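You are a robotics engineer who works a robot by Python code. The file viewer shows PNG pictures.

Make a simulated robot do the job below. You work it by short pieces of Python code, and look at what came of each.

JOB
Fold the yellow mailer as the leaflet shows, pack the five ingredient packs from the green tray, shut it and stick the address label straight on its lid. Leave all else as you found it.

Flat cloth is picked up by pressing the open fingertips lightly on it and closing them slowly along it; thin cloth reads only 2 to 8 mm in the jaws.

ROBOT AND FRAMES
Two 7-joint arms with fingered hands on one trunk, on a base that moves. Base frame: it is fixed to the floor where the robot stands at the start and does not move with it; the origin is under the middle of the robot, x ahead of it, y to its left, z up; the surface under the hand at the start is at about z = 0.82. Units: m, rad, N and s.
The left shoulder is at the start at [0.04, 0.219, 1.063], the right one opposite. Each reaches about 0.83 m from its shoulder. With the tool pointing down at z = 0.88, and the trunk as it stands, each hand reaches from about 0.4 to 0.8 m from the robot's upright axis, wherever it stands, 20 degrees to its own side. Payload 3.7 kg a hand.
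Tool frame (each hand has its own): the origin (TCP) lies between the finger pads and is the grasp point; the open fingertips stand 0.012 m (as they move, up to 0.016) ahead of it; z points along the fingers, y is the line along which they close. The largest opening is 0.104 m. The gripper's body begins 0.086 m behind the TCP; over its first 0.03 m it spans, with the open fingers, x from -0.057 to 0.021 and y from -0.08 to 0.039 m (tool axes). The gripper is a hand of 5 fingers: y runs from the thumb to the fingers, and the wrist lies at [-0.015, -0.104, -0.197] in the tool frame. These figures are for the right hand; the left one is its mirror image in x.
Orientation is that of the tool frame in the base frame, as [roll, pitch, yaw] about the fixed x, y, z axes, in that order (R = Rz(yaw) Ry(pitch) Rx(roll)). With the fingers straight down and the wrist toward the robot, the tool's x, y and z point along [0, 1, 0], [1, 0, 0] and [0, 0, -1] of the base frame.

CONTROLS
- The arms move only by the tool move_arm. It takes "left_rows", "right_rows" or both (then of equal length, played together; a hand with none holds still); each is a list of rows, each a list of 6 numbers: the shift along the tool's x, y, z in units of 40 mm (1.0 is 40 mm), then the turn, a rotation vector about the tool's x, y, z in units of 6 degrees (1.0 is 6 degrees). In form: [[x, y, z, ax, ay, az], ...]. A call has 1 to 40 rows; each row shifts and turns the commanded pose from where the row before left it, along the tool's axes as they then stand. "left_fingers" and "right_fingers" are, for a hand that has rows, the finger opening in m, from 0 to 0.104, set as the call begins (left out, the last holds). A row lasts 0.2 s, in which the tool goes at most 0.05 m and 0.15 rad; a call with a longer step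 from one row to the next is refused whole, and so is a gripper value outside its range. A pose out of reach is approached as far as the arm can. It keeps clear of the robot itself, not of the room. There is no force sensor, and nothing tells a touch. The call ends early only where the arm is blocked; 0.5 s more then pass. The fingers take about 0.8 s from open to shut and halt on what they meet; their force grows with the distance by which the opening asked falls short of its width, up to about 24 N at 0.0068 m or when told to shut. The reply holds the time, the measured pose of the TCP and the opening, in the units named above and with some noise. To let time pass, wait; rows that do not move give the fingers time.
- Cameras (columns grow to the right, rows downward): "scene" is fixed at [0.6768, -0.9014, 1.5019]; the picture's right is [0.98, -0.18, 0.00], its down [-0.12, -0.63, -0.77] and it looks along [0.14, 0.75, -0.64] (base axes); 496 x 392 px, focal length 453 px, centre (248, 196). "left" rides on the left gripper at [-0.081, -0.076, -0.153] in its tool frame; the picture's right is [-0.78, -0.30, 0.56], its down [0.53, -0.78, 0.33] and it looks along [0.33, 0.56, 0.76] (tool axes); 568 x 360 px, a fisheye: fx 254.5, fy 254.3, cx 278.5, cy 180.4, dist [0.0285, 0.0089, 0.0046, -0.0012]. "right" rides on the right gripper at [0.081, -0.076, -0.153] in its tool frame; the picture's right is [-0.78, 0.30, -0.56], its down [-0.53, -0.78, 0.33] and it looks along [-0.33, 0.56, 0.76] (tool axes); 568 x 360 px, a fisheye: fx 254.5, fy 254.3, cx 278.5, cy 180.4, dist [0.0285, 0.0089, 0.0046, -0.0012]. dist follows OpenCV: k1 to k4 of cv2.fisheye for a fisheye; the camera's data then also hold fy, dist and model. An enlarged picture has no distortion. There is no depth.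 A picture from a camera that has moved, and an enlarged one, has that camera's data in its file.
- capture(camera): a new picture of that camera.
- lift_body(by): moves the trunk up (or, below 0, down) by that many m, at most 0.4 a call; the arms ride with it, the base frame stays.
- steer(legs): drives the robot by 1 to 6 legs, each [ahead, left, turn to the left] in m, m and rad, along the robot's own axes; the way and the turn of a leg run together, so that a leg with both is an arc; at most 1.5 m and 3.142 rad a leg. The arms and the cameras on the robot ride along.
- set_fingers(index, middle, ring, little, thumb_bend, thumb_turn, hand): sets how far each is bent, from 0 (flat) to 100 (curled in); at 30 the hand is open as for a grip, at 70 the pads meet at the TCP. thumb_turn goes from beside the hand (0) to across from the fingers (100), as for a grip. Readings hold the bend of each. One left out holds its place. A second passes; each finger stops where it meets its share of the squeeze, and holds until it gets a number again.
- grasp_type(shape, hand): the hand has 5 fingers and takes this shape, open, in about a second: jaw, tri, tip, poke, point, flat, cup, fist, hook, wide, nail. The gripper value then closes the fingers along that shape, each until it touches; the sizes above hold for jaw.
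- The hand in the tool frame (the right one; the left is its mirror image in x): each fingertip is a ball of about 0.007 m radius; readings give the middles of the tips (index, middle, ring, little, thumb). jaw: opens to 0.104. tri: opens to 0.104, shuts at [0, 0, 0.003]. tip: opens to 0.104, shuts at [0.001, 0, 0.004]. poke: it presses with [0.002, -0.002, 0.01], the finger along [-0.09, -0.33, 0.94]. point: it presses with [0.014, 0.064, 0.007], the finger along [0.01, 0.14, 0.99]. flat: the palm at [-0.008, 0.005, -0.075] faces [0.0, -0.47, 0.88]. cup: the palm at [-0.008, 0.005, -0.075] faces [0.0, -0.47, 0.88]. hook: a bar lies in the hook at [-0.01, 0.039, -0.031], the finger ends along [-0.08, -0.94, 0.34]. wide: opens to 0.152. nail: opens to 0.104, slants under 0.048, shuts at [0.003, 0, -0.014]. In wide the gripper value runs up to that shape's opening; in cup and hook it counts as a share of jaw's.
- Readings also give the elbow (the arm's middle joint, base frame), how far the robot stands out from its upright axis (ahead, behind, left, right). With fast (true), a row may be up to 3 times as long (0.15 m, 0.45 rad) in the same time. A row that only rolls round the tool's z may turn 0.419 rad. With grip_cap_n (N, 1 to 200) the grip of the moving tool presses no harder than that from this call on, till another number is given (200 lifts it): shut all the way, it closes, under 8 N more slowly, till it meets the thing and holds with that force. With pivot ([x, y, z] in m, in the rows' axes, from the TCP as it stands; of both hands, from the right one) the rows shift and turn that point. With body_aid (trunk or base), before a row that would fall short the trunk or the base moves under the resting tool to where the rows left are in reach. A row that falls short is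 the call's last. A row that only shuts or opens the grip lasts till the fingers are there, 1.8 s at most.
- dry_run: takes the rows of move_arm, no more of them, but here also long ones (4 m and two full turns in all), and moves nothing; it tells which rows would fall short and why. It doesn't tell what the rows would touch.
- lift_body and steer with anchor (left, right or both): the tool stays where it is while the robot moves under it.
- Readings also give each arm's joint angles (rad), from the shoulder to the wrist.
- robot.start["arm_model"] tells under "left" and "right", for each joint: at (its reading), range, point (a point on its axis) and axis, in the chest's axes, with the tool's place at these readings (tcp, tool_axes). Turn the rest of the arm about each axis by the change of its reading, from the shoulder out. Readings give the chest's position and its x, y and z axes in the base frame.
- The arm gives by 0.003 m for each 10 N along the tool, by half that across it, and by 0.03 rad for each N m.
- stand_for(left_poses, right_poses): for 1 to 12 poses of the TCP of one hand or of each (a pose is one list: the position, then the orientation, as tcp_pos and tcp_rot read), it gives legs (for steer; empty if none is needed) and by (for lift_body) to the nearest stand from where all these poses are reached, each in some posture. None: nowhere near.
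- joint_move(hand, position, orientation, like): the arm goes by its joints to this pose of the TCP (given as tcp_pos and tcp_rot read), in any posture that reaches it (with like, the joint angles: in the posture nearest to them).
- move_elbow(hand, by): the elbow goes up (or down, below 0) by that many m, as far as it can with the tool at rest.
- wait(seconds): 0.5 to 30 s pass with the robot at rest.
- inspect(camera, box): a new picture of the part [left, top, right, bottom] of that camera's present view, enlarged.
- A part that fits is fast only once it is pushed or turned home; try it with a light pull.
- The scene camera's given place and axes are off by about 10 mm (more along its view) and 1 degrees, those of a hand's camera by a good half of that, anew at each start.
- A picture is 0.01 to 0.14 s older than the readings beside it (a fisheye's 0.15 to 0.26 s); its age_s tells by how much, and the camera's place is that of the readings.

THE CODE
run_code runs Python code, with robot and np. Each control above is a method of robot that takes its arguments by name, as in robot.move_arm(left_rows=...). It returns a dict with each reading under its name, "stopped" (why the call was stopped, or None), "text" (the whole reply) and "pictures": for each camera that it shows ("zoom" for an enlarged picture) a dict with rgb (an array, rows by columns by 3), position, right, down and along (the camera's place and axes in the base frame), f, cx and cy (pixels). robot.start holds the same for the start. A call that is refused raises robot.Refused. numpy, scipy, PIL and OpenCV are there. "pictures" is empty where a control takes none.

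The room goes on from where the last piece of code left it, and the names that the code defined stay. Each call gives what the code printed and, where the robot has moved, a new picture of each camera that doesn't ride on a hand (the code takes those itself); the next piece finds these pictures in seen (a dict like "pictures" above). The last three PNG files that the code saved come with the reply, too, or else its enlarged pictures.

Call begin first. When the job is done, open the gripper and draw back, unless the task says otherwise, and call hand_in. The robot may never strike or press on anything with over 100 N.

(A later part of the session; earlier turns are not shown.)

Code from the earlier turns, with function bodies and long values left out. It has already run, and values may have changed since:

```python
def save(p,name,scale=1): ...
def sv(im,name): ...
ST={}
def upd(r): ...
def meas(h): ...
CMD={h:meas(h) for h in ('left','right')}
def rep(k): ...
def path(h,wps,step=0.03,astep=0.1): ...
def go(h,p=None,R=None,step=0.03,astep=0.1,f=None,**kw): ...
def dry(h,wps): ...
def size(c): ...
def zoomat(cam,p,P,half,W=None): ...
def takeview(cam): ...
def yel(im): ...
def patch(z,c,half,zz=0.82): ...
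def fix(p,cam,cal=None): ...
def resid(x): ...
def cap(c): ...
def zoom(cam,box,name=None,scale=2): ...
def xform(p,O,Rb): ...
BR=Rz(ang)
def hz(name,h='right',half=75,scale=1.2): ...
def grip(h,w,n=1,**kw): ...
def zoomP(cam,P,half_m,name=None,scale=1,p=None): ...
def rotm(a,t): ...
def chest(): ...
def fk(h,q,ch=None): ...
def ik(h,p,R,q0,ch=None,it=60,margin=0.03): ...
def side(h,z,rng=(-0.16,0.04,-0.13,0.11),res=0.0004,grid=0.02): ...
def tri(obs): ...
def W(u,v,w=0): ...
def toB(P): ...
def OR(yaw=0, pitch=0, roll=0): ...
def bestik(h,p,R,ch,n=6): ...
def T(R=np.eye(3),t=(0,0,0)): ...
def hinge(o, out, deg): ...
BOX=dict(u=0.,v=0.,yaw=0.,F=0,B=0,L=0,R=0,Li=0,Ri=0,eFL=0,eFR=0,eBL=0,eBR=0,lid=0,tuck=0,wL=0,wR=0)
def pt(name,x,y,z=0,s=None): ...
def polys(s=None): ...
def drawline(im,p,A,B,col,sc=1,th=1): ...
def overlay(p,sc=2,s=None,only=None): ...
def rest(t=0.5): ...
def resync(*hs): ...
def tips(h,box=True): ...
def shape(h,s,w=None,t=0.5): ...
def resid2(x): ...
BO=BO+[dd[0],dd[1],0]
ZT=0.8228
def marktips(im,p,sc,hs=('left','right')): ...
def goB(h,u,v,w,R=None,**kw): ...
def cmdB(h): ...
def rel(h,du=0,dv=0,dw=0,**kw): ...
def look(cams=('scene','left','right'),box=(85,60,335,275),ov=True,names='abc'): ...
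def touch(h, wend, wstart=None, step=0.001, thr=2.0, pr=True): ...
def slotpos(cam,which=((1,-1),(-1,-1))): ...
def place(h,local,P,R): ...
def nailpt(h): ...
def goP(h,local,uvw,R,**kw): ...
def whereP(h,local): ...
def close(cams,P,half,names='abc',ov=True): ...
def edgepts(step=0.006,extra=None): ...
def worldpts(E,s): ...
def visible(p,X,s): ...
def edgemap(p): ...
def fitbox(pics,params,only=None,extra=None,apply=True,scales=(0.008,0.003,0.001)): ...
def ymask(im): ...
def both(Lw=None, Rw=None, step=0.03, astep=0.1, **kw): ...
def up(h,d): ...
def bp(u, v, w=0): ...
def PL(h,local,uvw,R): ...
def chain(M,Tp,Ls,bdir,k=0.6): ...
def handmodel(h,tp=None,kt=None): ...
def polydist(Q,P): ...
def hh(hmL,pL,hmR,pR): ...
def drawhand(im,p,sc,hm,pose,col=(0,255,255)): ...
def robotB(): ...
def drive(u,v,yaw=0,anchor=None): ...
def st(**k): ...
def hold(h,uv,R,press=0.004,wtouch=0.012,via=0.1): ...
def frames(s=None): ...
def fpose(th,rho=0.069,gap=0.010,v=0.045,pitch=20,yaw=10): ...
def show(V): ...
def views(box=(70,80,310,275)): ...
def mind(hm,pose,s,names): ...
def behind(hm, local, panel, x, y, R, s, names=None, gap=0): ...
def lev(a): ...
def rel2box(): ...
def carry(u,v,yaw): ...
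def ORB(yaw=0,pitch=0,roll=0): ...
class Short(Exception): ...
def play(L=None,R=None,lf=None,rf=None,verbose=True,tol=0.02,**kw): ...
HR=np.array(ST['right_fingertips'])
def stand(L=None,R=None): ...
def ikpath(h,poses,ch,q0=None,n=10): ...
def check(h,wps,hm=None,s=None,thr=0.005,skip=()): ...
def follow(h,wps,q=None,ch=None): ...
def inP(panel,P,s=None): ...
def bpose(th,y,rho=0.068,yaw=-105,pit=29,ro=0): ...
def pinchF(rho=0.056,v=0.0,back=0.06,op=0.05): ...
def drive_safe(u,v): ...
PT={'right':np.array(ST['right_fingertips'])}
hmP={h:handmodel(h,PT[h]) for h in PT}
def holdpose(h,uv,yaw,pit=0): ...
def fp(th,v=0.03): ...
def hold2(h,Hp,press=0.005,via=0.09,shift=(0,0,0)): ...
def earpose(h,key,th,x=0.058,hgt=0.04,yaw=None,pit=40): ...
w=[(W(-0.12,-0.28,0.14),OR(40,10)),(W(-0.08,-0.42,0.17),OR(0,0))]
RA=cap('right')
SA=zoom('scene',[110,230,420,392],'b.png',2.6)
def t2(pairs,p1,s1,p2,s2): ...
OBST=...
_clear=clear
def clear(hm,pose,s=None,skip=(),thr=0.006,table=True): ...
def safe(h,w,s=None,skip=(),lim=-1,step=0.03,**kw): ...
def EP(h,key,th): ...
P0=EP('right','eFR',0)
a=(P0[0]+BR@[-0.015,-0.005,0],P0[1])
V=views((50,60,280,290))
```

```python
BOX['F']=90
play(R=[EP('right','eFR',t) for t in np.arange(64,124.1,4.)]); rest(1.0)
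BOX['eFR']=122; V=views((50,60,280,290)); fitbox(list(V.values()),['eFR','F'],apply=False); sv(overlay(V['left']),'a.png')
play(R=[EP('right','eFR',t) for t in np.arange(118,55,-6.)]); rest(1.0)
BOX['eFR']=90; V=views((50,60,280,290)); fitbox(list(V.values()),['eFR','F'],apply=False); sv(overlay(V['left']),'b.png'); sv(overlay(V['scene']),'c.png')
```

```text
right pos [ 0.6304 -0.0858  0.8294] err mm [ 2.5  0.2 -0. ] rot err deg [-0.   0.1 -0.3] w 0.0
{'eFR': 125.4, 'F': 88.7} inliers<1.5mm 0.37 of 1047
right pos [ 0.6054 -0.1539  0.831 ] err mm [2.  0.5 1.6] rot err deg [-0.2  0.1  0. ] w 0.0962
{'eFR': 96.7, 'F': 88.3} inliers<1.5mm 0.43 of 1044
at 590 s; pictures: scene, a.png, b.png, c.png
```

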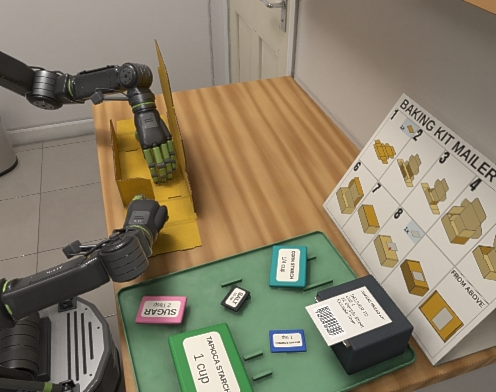

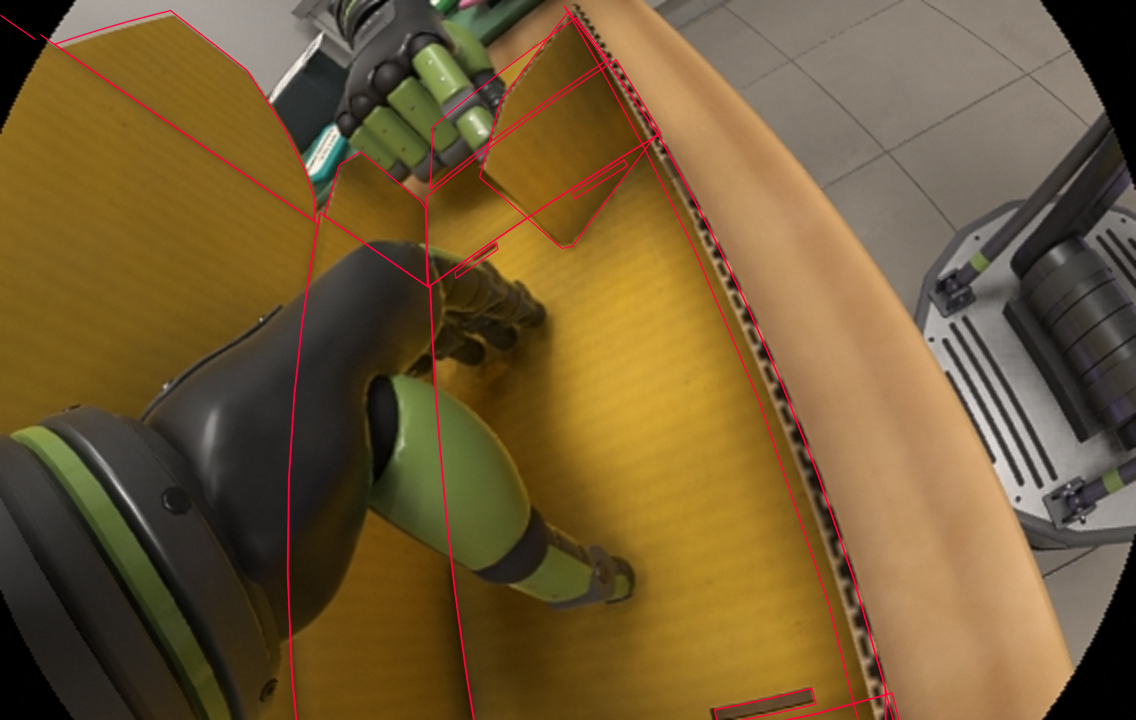

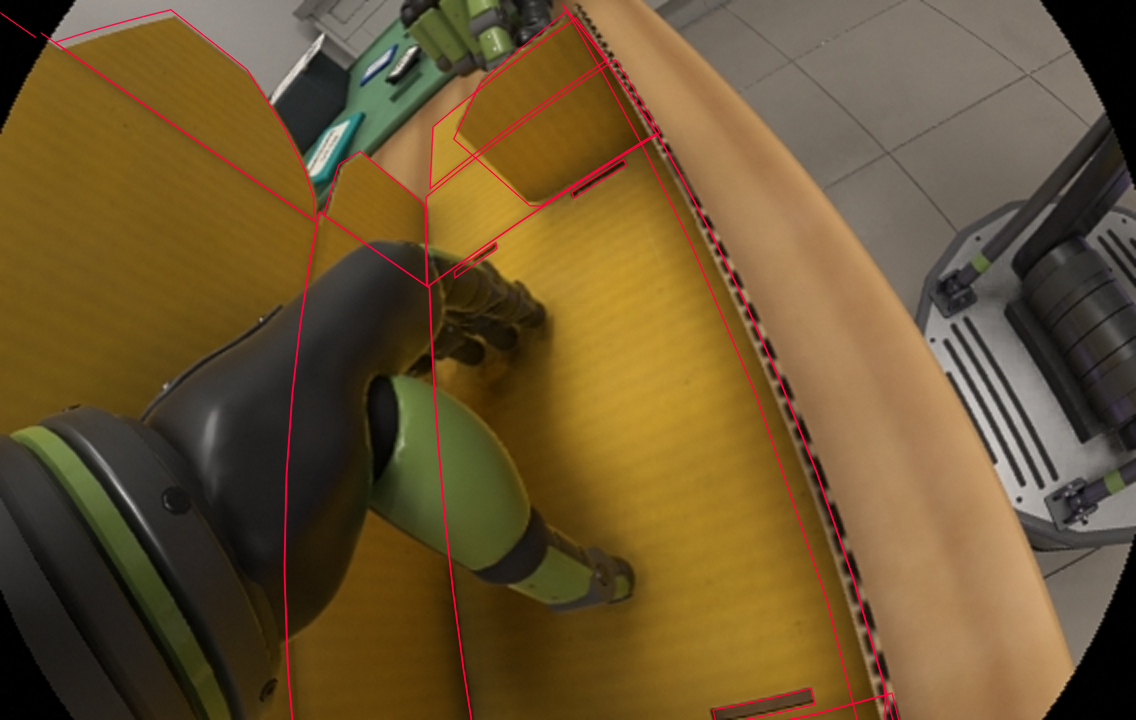

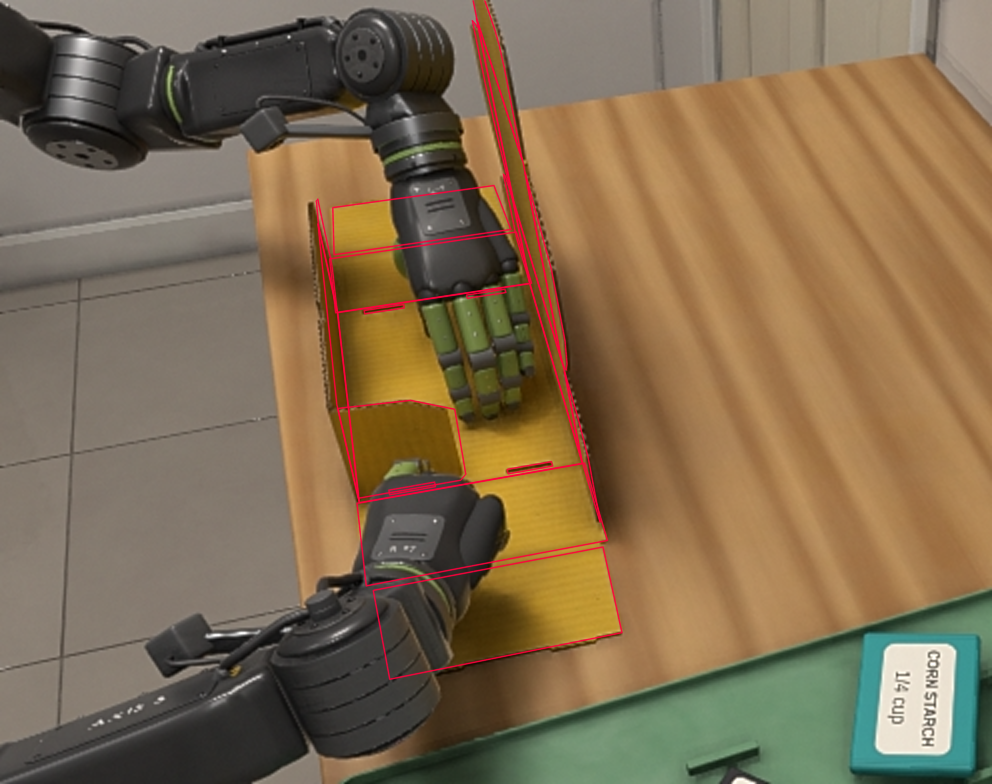

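```python
BOX.update(eFR=90,F=88)
def EP(h,key,th):
    yaw=np.interp(th,[0,90,125],[50,85,95]) if key[1]=='F' else np.interp(th,[0,60,125],[87,80,82])
    return earpose(h,key,th,yaw=yaw,pit=32)
for th in (0,30,90,124): print(clear(hmP['right'],EP('right','eBR',th),st(eBR=th)),hh(handmodel('left'),meas('left'),hmP['right'],EP('right','eBR',th)))
P0=EP('right','eBR',0); a=(P0[0]+BR@[0.012,0,0],P0[1]); a0=(a[0]+BR@[0,-0.04,0.012],a[1])
safe('right',[(CMD['right'][0]+BR@[0,-0.06,0.02],CMD['right'][1]),a0,a]); resync('right')
play(R=path('right',[P0],step=0.005)+[EP('right','eBR',t) for t in np.arange(4,61,4.)]); rep('left')
BOX['eBR']=58; V=views((50,60,280,290)); fitbox(list(V.values()),['u','v','yaw','B','eBR']); show(V)
```

```text
{'index2-eBR': 0.3, 'index3-eBR': 0.0} (121, 'ring2', 'index3')
{'index2-eBR': 3.9, 'index3-eBR': 0.1} (109, 'middle2', 'index3')
{'index3-eBR': 0.1} (59, 'middle2', 'index3')
{'index3-eBR': 0.1} (25, 'middle2', 'index3')
right hand would fall short: row 2 (row 2: the arm is stretched; short by 0.005 m and 0.0 rad; another posture of the arm reaches the last pose; with body_aid the robot looks for a place from which the rows are in reach)
right fingertips at the last pose, as now bent (base frame): [[0.731, -0.109, 0
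Traceback (most recent call last):
  File "code76", line 8, in <module>
    safe('right',[(CMD['right'][0]+BR@[0,-0.06,0.02],CMD['right'][1]),a0,a]); resync('right')
    ~~~~^^^^^^^^^^^^^^^^^^^^^^^^^^^^^^^^^^^^^^^^^^^^^^^^^^^^^^^^^^^^^^^^^^^^
  File "code74", line 15, in safe
    if any(v<lim for v in c.values()) or not t.startswith('every'): print(t[:300]); raise Short()
                                                                                    ^^^^^^^^^^^^^
Short
at 592 s; pictures: scene
```

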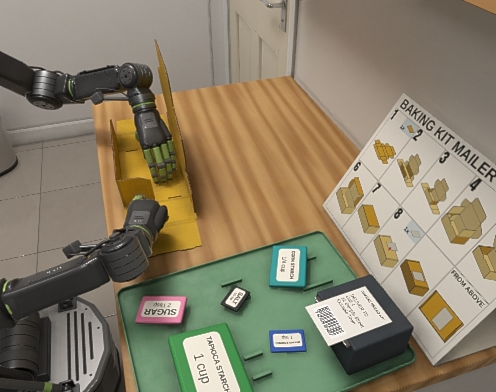

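```python
def EP(h,key,th):
    yaw=np.interp(th,[0,90,125],[50,85,95]) if key[1]=='F' else np.interp(th,[0,60,125],[78,78,82])
    return earpose(h,key,th,yaw=yaw,pit=32)
P0=EP('right','eBR',0); a=(P0[0]+BR@[0.010,0,0],P0[1]); a0=(a[0]+BR@[-0.004,-0.034,0.012],a[1])
safe('right',[(CMD['right'][0]+BR@[0,-0.06,0.02],CMD['right'][1]),a0,a]); resync('right')
play(R=path('right',[P0],step=0.005)+[EP('right','eBR',t) for t in np.arange(4,61,4.)]); rep('left')
BOX['eBR']=58; V=views((50,60,280,290)); fitbox(list(V.values()),['u','v','yaw','B','eBR']); show(V)
```

```text
right pos [ 0.7376 -0.1639  0.8304] err mm [ 1.3 -0.4  0.3] rot err deg [-0.4  0.1 -0. ] w 0.0962
right pos [ 0.6699 -0.1478  0.8274] err mm [1.2 0.  1.1] rot err deg [ 0.3 -0.  -0.2] w 0.0
left pos [0.6227 0.0665 0.8337] err mm [ 0.7 -0.3  7.9] rot err deg [-1.1 -0.7 -0.4] w 0.0917
{'u': -0.0411, 'v': 0.0333, 'yaw': -6.2, 'B': 92.4, 'eBR': 50.1} inliers<1.5mm 0.37 of 956
at 602 s; pictures: scene, a.png, b.png, c.png
```

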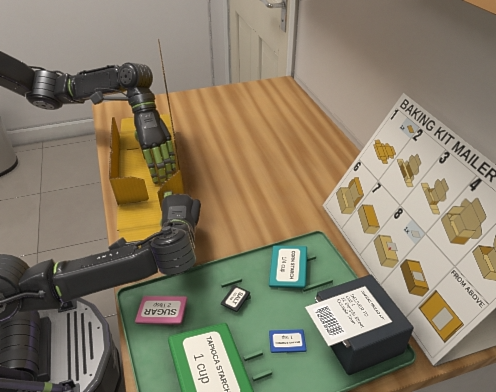

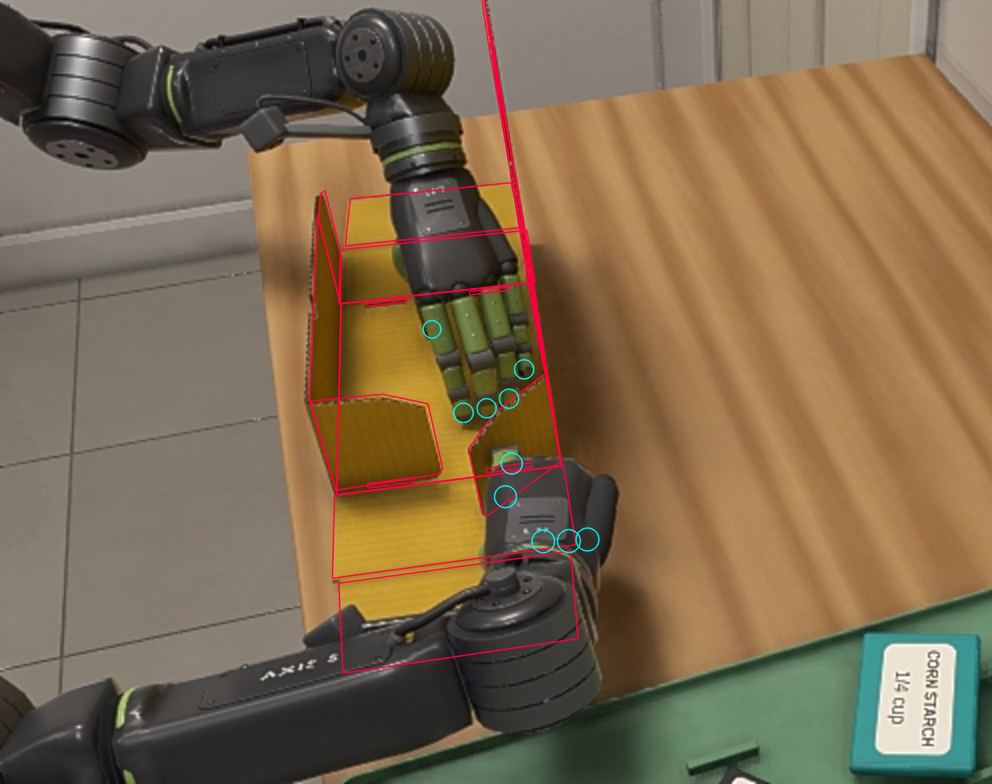

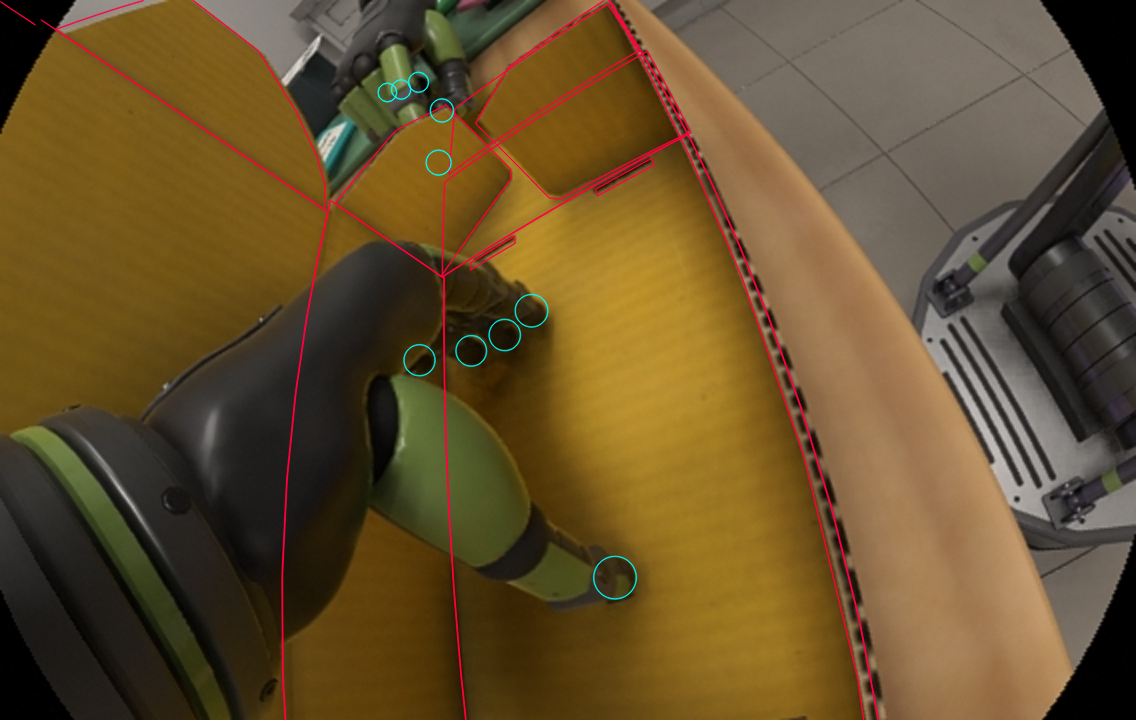

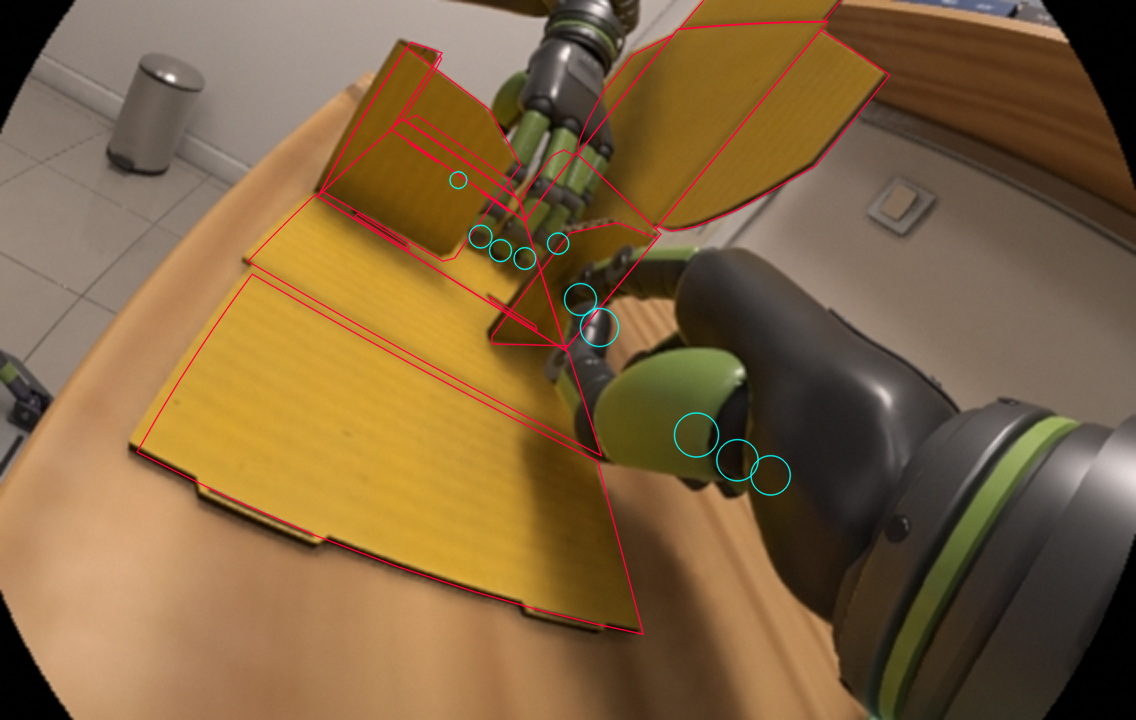

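```python
print(clear(handmodel('left'),meas('left'),st(eBR=122),skip=['base'],table=False,thr=0.012), ST['left_fingertips'])
play(R=[EP('right','eBR',t) for t in np.arange(46,9,-6.)],verbose=False)
rel('left',0,0,0.025,step=0.005)
upd(robot.set_fingers(index=24,middle=20,ring=22,hand='left')); rest(1.0); print(ST['left_fingertips'])
HT={'left':np.array(ST['left_fingertips'])}; HT['right']=HT['left']*[-1,1,1]; hmH={h:handmodel(h,HT[h]) for h in HT}
def holdpose(h,uv,yaw):
    # pitch so that thumb and finger pads touch together
    t=np.array(ST[h+'_fingertips']); f=t[:3][np.argmax(t[:3,2])]; d=f-t[4]; pit=np.degrees(np.arctan2(d[2]-0.0005,d[1]))
    R=ORB(yaw,pit); m=(f+t[4])/2; m[0]=0
    return place(h,m,W(*bp(uv[0],uv[1],0.0075)),R)
V=views((50,60,280,290)); BOX['eBR']=20; fitbox(list(V.values()),['u','v','yaw','B','eBR'])
HL=holdpose('left',(-0.005,0.018),-84); print(clear(hmH['left'],HL,st(eBR=122),skip=['base'],table=False,thr=0.015),[toB(HL[0]+HL[1]@t)[2].round(4) for t in HT['left']])
```

```text
{'little3-B': 8.3, 'little2-B': 7.9, 'little1-B': 8.2, 'palm-lid': 9.3, 'little1-lid': 9.9} [[-0.0059, 0.0593, 0.0022], [0.0111, 0.0586, 0.0038], [0.028, 0.0595, -0.0001], [0.0427, 0.0559, -0.0193], [-0.0011, -0.0559, 0.0013]]
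left pos [0.6224 0.066  0.8512] err mm [ 0.4 -0.8  0.4] rot err deg [-0.1 -0.1  0.1] w 0.0993
[[-0.0072, 0.0627, 0.0003], [0.0109, 0.076, 0.0007], [0.0293, 0.0706, -0.0045], [0.0427, 0.0559, -0.0193], [-0.0009, -0.0598, 0.0019]]
{'u': -0.0405, 'v': 0.0328, 'yaw': -6.0, 'B': 93.0, 'eBR': 29.4} inliers<1.5mm 0.41 of 1009
{} [np.float64(0.0078), np.float64(0.0073), np.float64(0.0125), np.float64(0.0275), np.float64(0.0077)]
at 609 s; pictures: scene, 852_zoom.png
```

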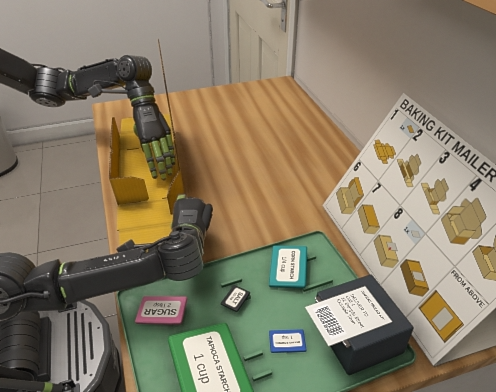

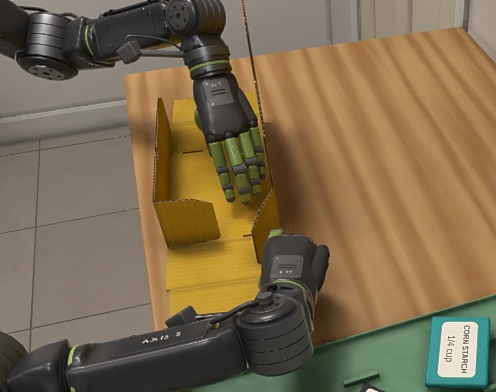

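```python
go('left',HL[0]+[0,0,0.012],HL[1],step=0.01); go('left',HL[0]-[0,0,0.011],step=0.003); print(ST['left_fingertips'])
play(R=path('right',[EP('right','eBR',20)],step=0.005)+[EP('right','eBR',t) for t in np.arange(24,93,4.)]); rep('left')
BOX['eBR']=90; V=views((50,60,280,290)); fitbox(list(V.values()),['u','v','yaw','B','eBR'])
play(R=[EP('right','eBR',t) for t in np.arange(96,124.1,4.)]); rest(1.0)
BOX['eBR']=122; V=views((50,60,280,290)); fitbox(list(V.values()),['u','v','yaw','B','eBR']); sv(overlay(V['left']),'a.png')
play(R=[EP('right','eBR',t) for t in np.arange(118,55,-6.)]); rest(1.0)
BOX['eBR']=90; V=views((50,60,280,290)); fitbox(list(V.values()),['eBR','B'],apply=False); sv(overlay(V['left']),'b.png'); sv(overlay(V['scene']),'c.png')
```

```text
left pos [0.6106 0.0913 0.8448] err mm [0.1 0.4 1.1] rot err deg [-0.2 -0.4  0. ] w 0.1081
left pos [0.6123 0.0905 0.8297] err mm [ 1.8 -0.4  9. ] rot err deg [-0.8 -0.9  0.2] w 0.1171
[[-0.0062, 0.0702, -0.0034], [0.0107, 0.0756, 0.0011], [0.0293, 0.0706, -0.0045], [0.0427, 0.0559, -0.0193], [-0.0012, -0.061, 0.0006]]
right pos [ 0.638  -0.1144  0.8279] err mm [-0.3  0.4  1.6] rot err deg [ 0.1  0.2 -0.4] w 0.0
left pos [0.6123 0.0906 0.8297] err mm [ 1.8 -0.3  9. ] rot err deg [-0.8 -0.9  0.2] w 0.1151
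{'u': -0.0411, 'v': 0.0297, 'yaw': -6.1, 'B': 92.0, 'eBR': 99.0} inliers<1.5mm 0.43 of 1008
right pos [ 0.6483 -0.0856  0.8282] err mm [3.  0.3 0.6] rot err deg [ 0.4 -0.1 -0.3] w 0.0961
{'u': -0.0409, 'v': 0.0301, 'yaw': -6.1, 'B': 91.0, 'eBR': 127.2} inliers<1.5mm 0.46 of 966
right pos [ 0.6528 -0.1498  0.8283] err mm [ 1.4 -0.7 -0.4] rot err deg [ 0.4 -0.2  0.2] w 0.0
{'eBR': 93.2, 'B': 89.7} inliers<1.5mm 0.44 of 1030
at 623 s; pictures: scene, a.png, b.png, c.png
```

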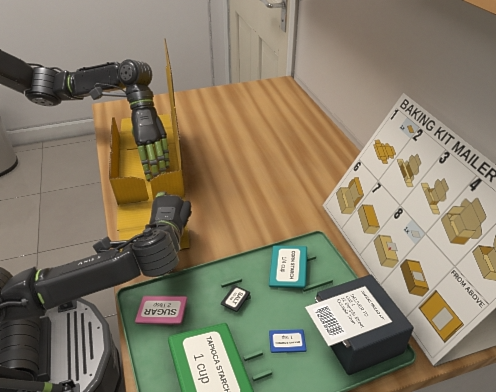

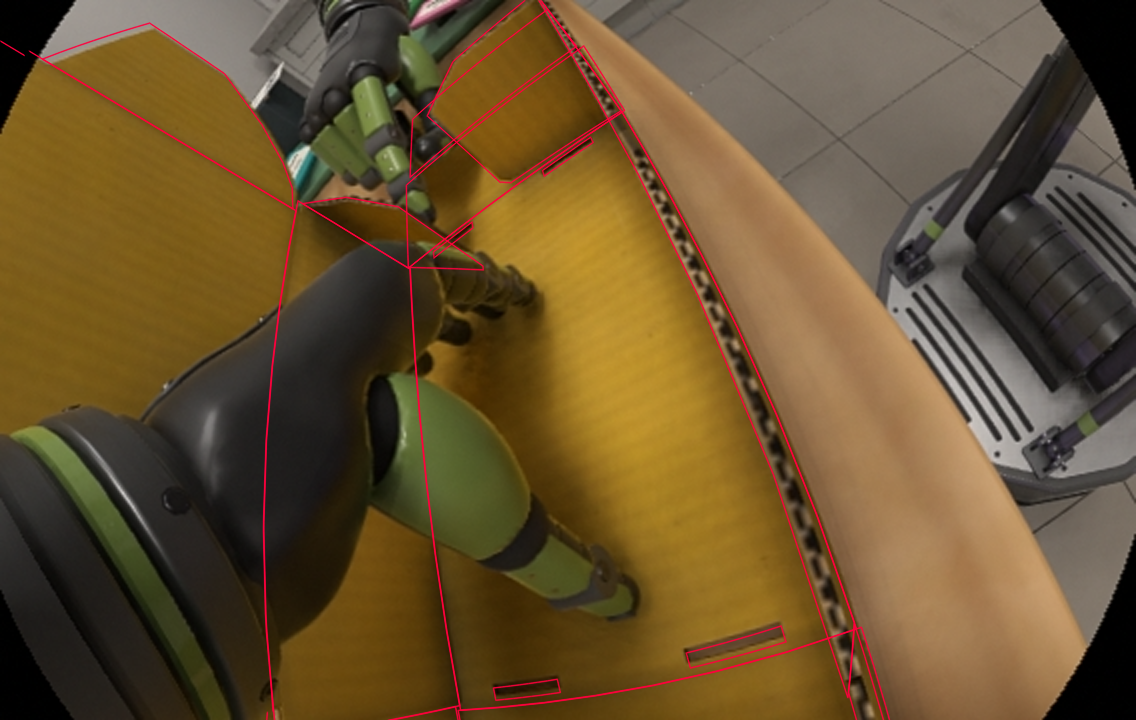

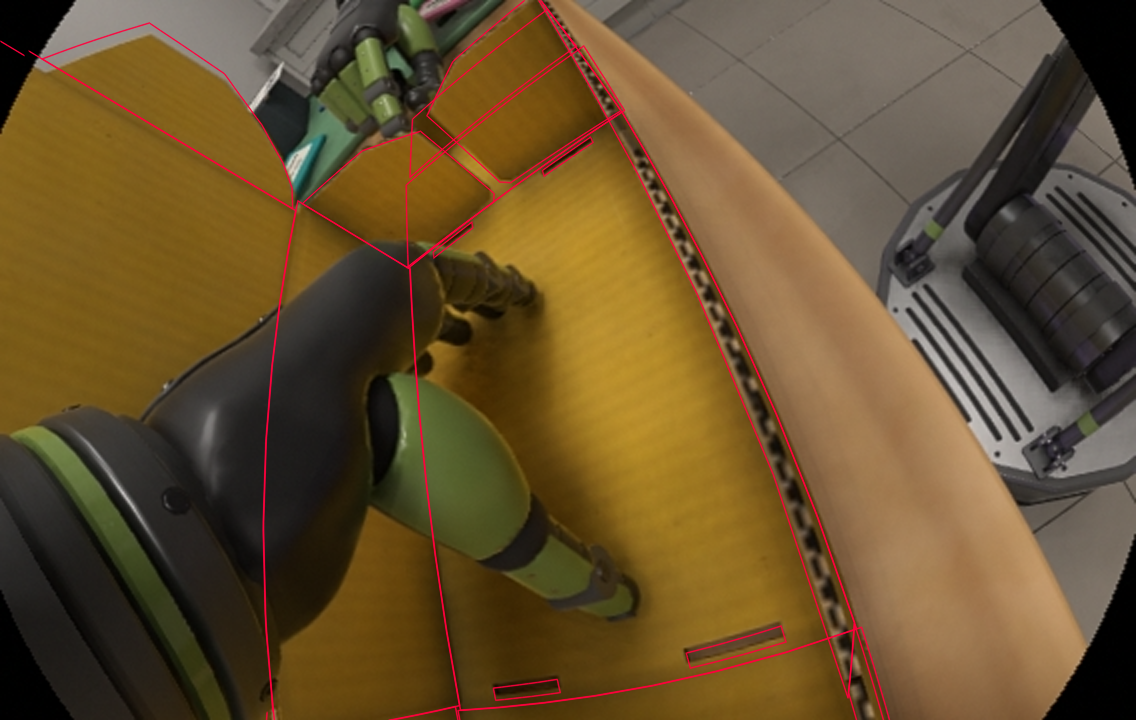

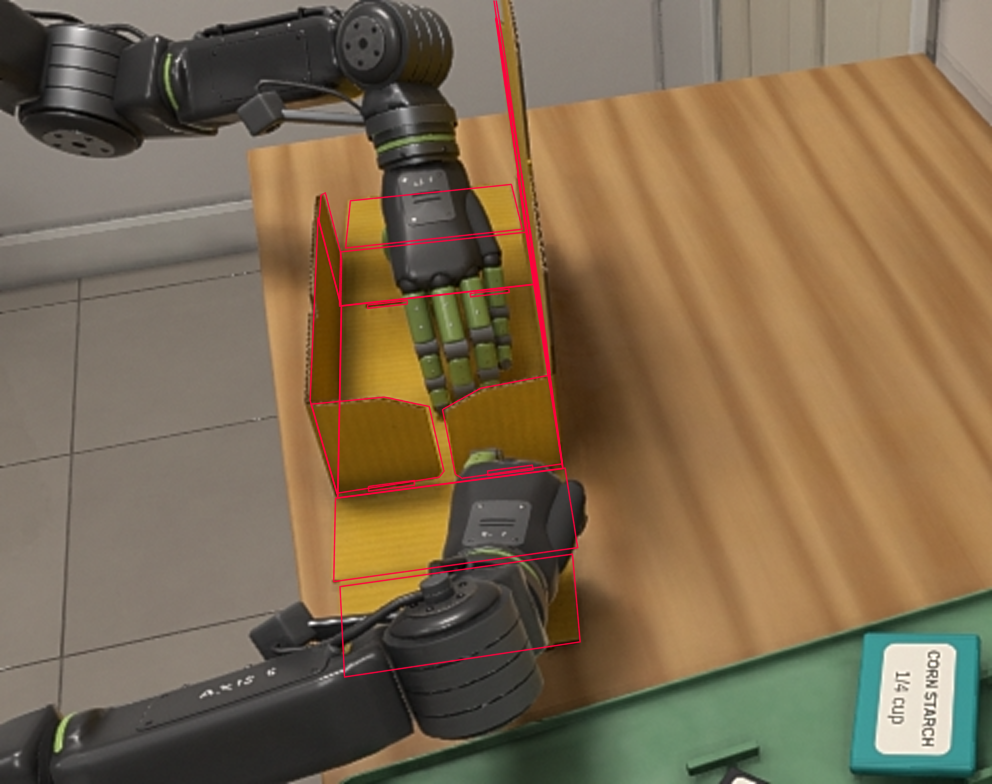

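```python
BOX.update(eBR=90,B=90)
safe('right',[(CMD['right'][0]+BR@[-0.02,-0.04,0.02],None),(W(-0.1,-0.24,0.14),ORB(70,10))])
rel('left',0,0,0.02,step=0.005); safe('left',[(CMD['left'][0]+BR@[-0.005,0,0.09],None),(W(-0.14,0.28,0.14),ORB(-60,10))])
shape('left','point',t=0); shape('right','jaw',0.104,1.0); upd(robot.set_fingers(index=24,middle=20,ring=22,hand='right')); rest(1.0)
drive_safe(-0.475,0.04)
print(ST['left_fingertips'],ST['right_fingertips'])
PT['left']=np.array(ST['left_fingertips']); hmP['left']=handmodel('left'); hmH['right']=handmodel('right')
V=views((50,60,280,290)); fitbox(list(V.values()),['u','v','yaw','B','F']); show(V)
HR=holdpose('right',(-0.005,-0.018),84); print(clear(hmH['right'],HR,st(eBL=122,eFL=122),skip=['base'],table=False,thr=0.015))
print(dry('right',[(HR[0]+[0,0,0.11],HR[1]),HR])[:80])
for key in('eFL','eBL'):
    P0=EP('left',key,0); print(dry('left',[(P0[0]+BR@[0.012*(1 if key[1]=='B' else -1),0.034,0.012],P0[1])]+[EP('left',key,t) for t in (0,30,60,90,124)])[:150])
```

```text
right pos [ 0.5878 -0.2141  0.963 ] err mm [ 0.1 -1.2  0.2] rot err deg [ 0.   0.2 -0.4] w 0.0
left pos [0.6115 0.0916 0.8414] err mm [1.  0.7 0.7] rot err deg [-0.2 -0.4  0. ] w 0.1087
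left pos [0.4917 0.3025 0.9608] err mm [ 1.6  3.  -2. ] rot err deg [-0.1 -0.  -0.2] w 0.1095
drive would come near right {'little3-wR': 10.4}
Traceback (most recent call last):
  File "code80", line 6, in <module>
    drive_safe(-0.475,0.04)
    ~~~~~~~~~~^^^^^^^^^^^^^
  File "code69", line 10, in drive_safe
    if out: print('drive would come near',h,out); raise Short()
                                                  ^^^^^^^^^^^^^
Short
at 636 s; pictures: scene
```

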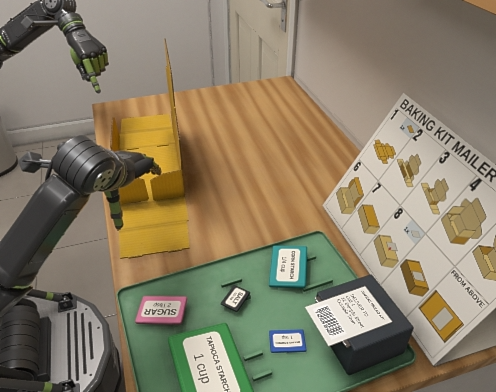

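```python
rel('right',-0.03,-0.01,0)
drive_safe(-0.475,0.04)
print(ST['left_fingertips'],ST['right_fingertips'])
PT['left']=np.array(ST['left_fingertips']); hmP['left']=handmodel('left'); hmH['right']=handmodel('right')
V=views((50,60,280,290)); fitbox(list(V.values()),['u','v','yaw','B','F']); show(V)
HR=holdpose('right',(-0.005,-0.018),84); print(clear(hmH['right'],HR,st(eBL=122,eFL=122),skip=['base'],table=False,thr=0.015))
print(dry('right',[(HR[0]+[0,0,0.11],HR[1]),HR])[:80])
for key in('eFL','eBL'):
    P0=EP('left',key,0); print(dry('left',[(P0[0]+BR@[0.012*(1 if key[1]=='B' else -1),0.034,0.012],P0[1])]+[EP('left',key,t) for t in (0,30,60,90,124)])[:150])
```

```text
right pos [ 0.5592 -0.2249  0.9628] err mm [0.2 1.2 0. ] rot err deg [ 0.1  0.1 -0.4] w 0.1115
drive None [-0.4695  0.0467] -0.07874771278508685
[[-0.0143, 0.0573, 0.0018], [0.0094, -0.0073, -0.0569], [0.0255, -0.0096, -0.0632], [0.0367, -0.009, -0.067], [-0.0176, 0.0313, -0.0268]] [[0.0072, 0.0669, -0.0008], [-0.0116, 0.0768, 0.0011], [-0.0285, 0.0717, -0.0042], [-0.0428, 0.0578, -0.0185], [0.0008, -0.059, 0.0025]]
{'u': -0.041, 'v': 0.029, 'yaw': -6.1, 'B': 89.8, 'F': 86.0} inliers<1.5mm 0.40 of 1297
{}
every row is in reach
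right fingertips at the last pose, as now bent (base frame
every row is in reach
left fingertips at the last pose, as now bent (base frame): [[0.59, 0.152, 0.866], [0.62, 0.236, 0.883], [0.636, 0.241, 0.886], 
every row is in reach
left fingertips at the last pose, as now bent (base frame): [[0.64, 0.152, 0.863], [0.65, 0.241, 0.88], [0.665, 0.249, 0.883], [
at 640 s; pictures: scene, a.png, b.png, c.png
```

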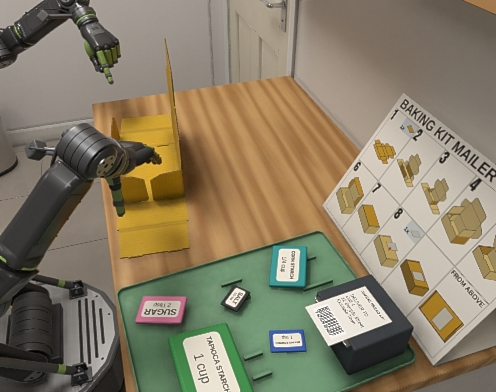

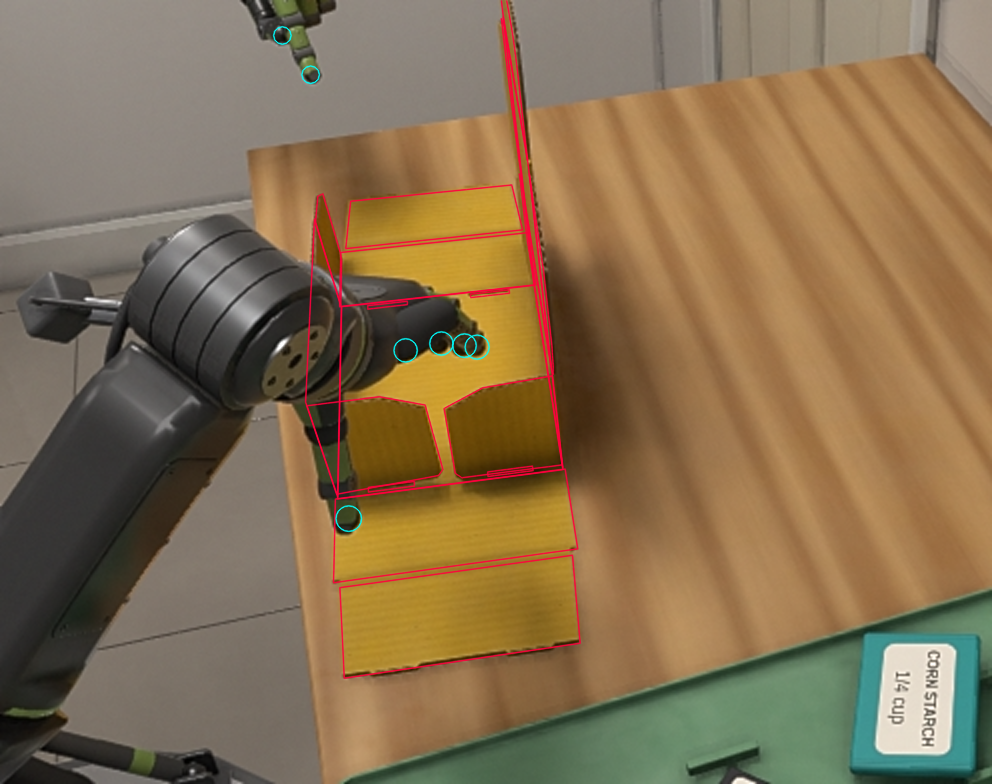

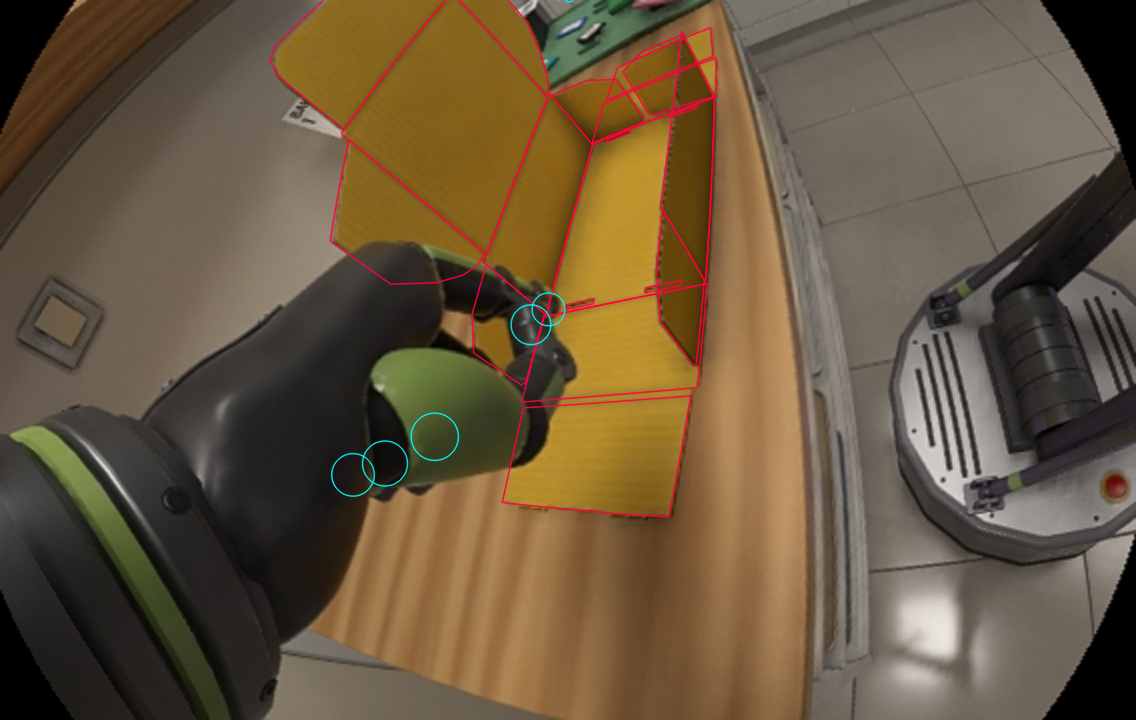

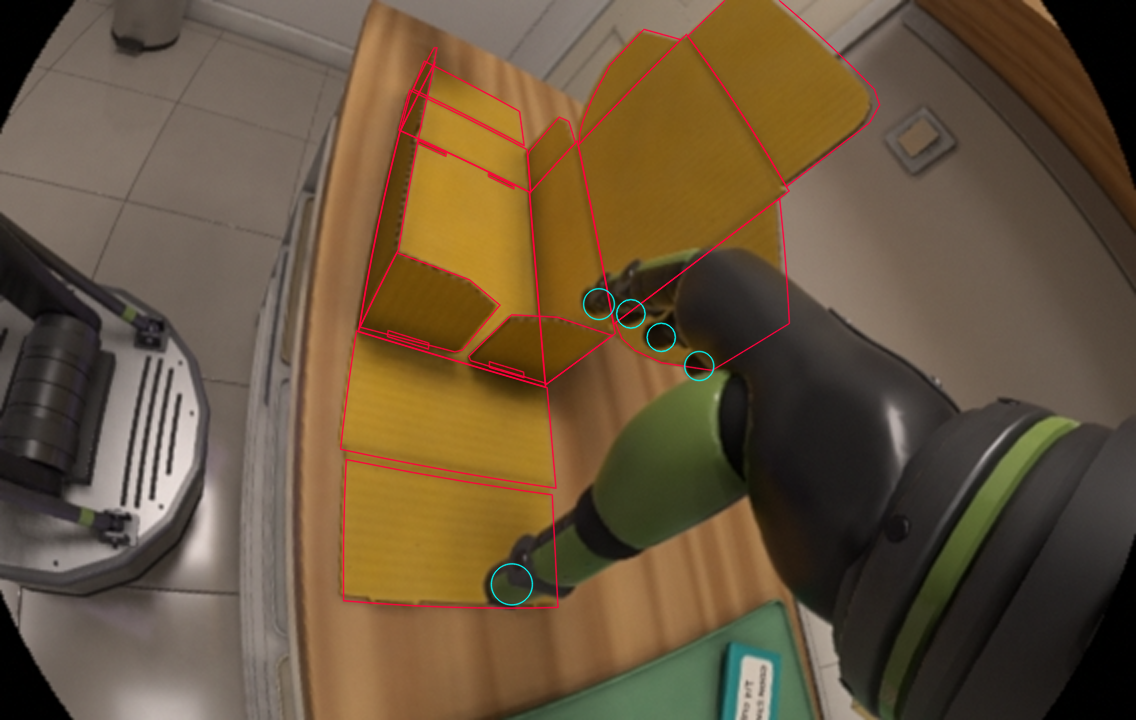

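```python
BOX['F']=87
safe('right',[(HR[0]+BR@[-0.012,0,0.125],HR[1]),(HR[0]+[0,0,0.012],HR[1])],step=0.025); resync('right'); go('right',HR[0]+[0,0,0.002],HR[1],step=0.005,verbose=False); go('right',HR[0]-[0,0,0.011],step=0.003)
P0=EP('left','eFL',0); a=(P0[0]+BR@[-0.015,0.005,0],P0[1])
safe('left',[(a[0]+BR@[0,0.05,0.08],a[1]),a]); resync('left')
play(L=path('left',[P0],step=0.005)+[EP('left','eFL',t) for t in np.arange(4,93,4.)]); rep('right')
BOX['eFL']=92; V=views((50,40,280,270)); fitbox(list(V.values()),['u','v','yaw','eFL'])
play(L=[EP('left','eFL',t) for t in np.arange(96,124.1,4.)]); rest(1.0)
BOX['eFL']=122; V=views((50,40,280,270)); fitbox(list(V.values()),['eFL'],apply=False); sv(overlay(V['right']),'a.png')
play(L=[EP('left','eFL',t) for t in np.arange(118,55,-6.)]); rest(1.0)
BOX['eFL']=90; V=views((50,40,280,270)); fitbox(list(V.values()),['eFL','F'],apply=False); sv(overlay(V['right']),'b.png'); sv(overlay(V['left']),'c.png')
```

```text
right pos [0.6086 0.0351 0.8422] err mm [-2.   0.9 -2. ] rot err deg [-0.2  0.1  0.3] w 0.1115
right pos [0.6122 0.0348 0.8299] err mm [1.6 0.6 8.7] rot err deg [ 0.2 -0.3 -0.2] w 0.1132
left pos [0.4908 0.2858 0.8332] err mm [-0.7 -1.3 -0.2] rot err deg [ 0.1  0.  -0.1] w 0.0
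left pos [0.6063 0.2362 0.8389] err mm [ 0.5 -0.3  1.9] rot err deg [ 0.  -0.5  0. ] w 0.0958
right pos [0.6121 0.0351 0.8299] err mm [1.5 0.9 8.7] rot err deg [ 0.9 -0.3 -0.2] w 0.1131
{'u': -0.0409, 'v': 0.03, 'yaw': -5.9, 'eFL': 102.1} inliers<1.5mm 0.44 of 1109
left pos [0.6077 0.204  0.8381] err mm [-0.2  0.8  1.4] rot err deg [0.3 0.  0.3] w 0.0958
{'eFL': 129.5} inliers<1.5mm 0.38 of 1092
left pos [0.5796 0.2684 0.8387] err mm [ 0.6 -1.3  2.5] rot err deg [-0.  -0.3  0.2] w 0.0
{'eFL': 95.8, 'F': 85.0} inliers<1.5mm 0.40 of 1140
at 663 s; pictures: scene, a.png, b.png, c.png
```

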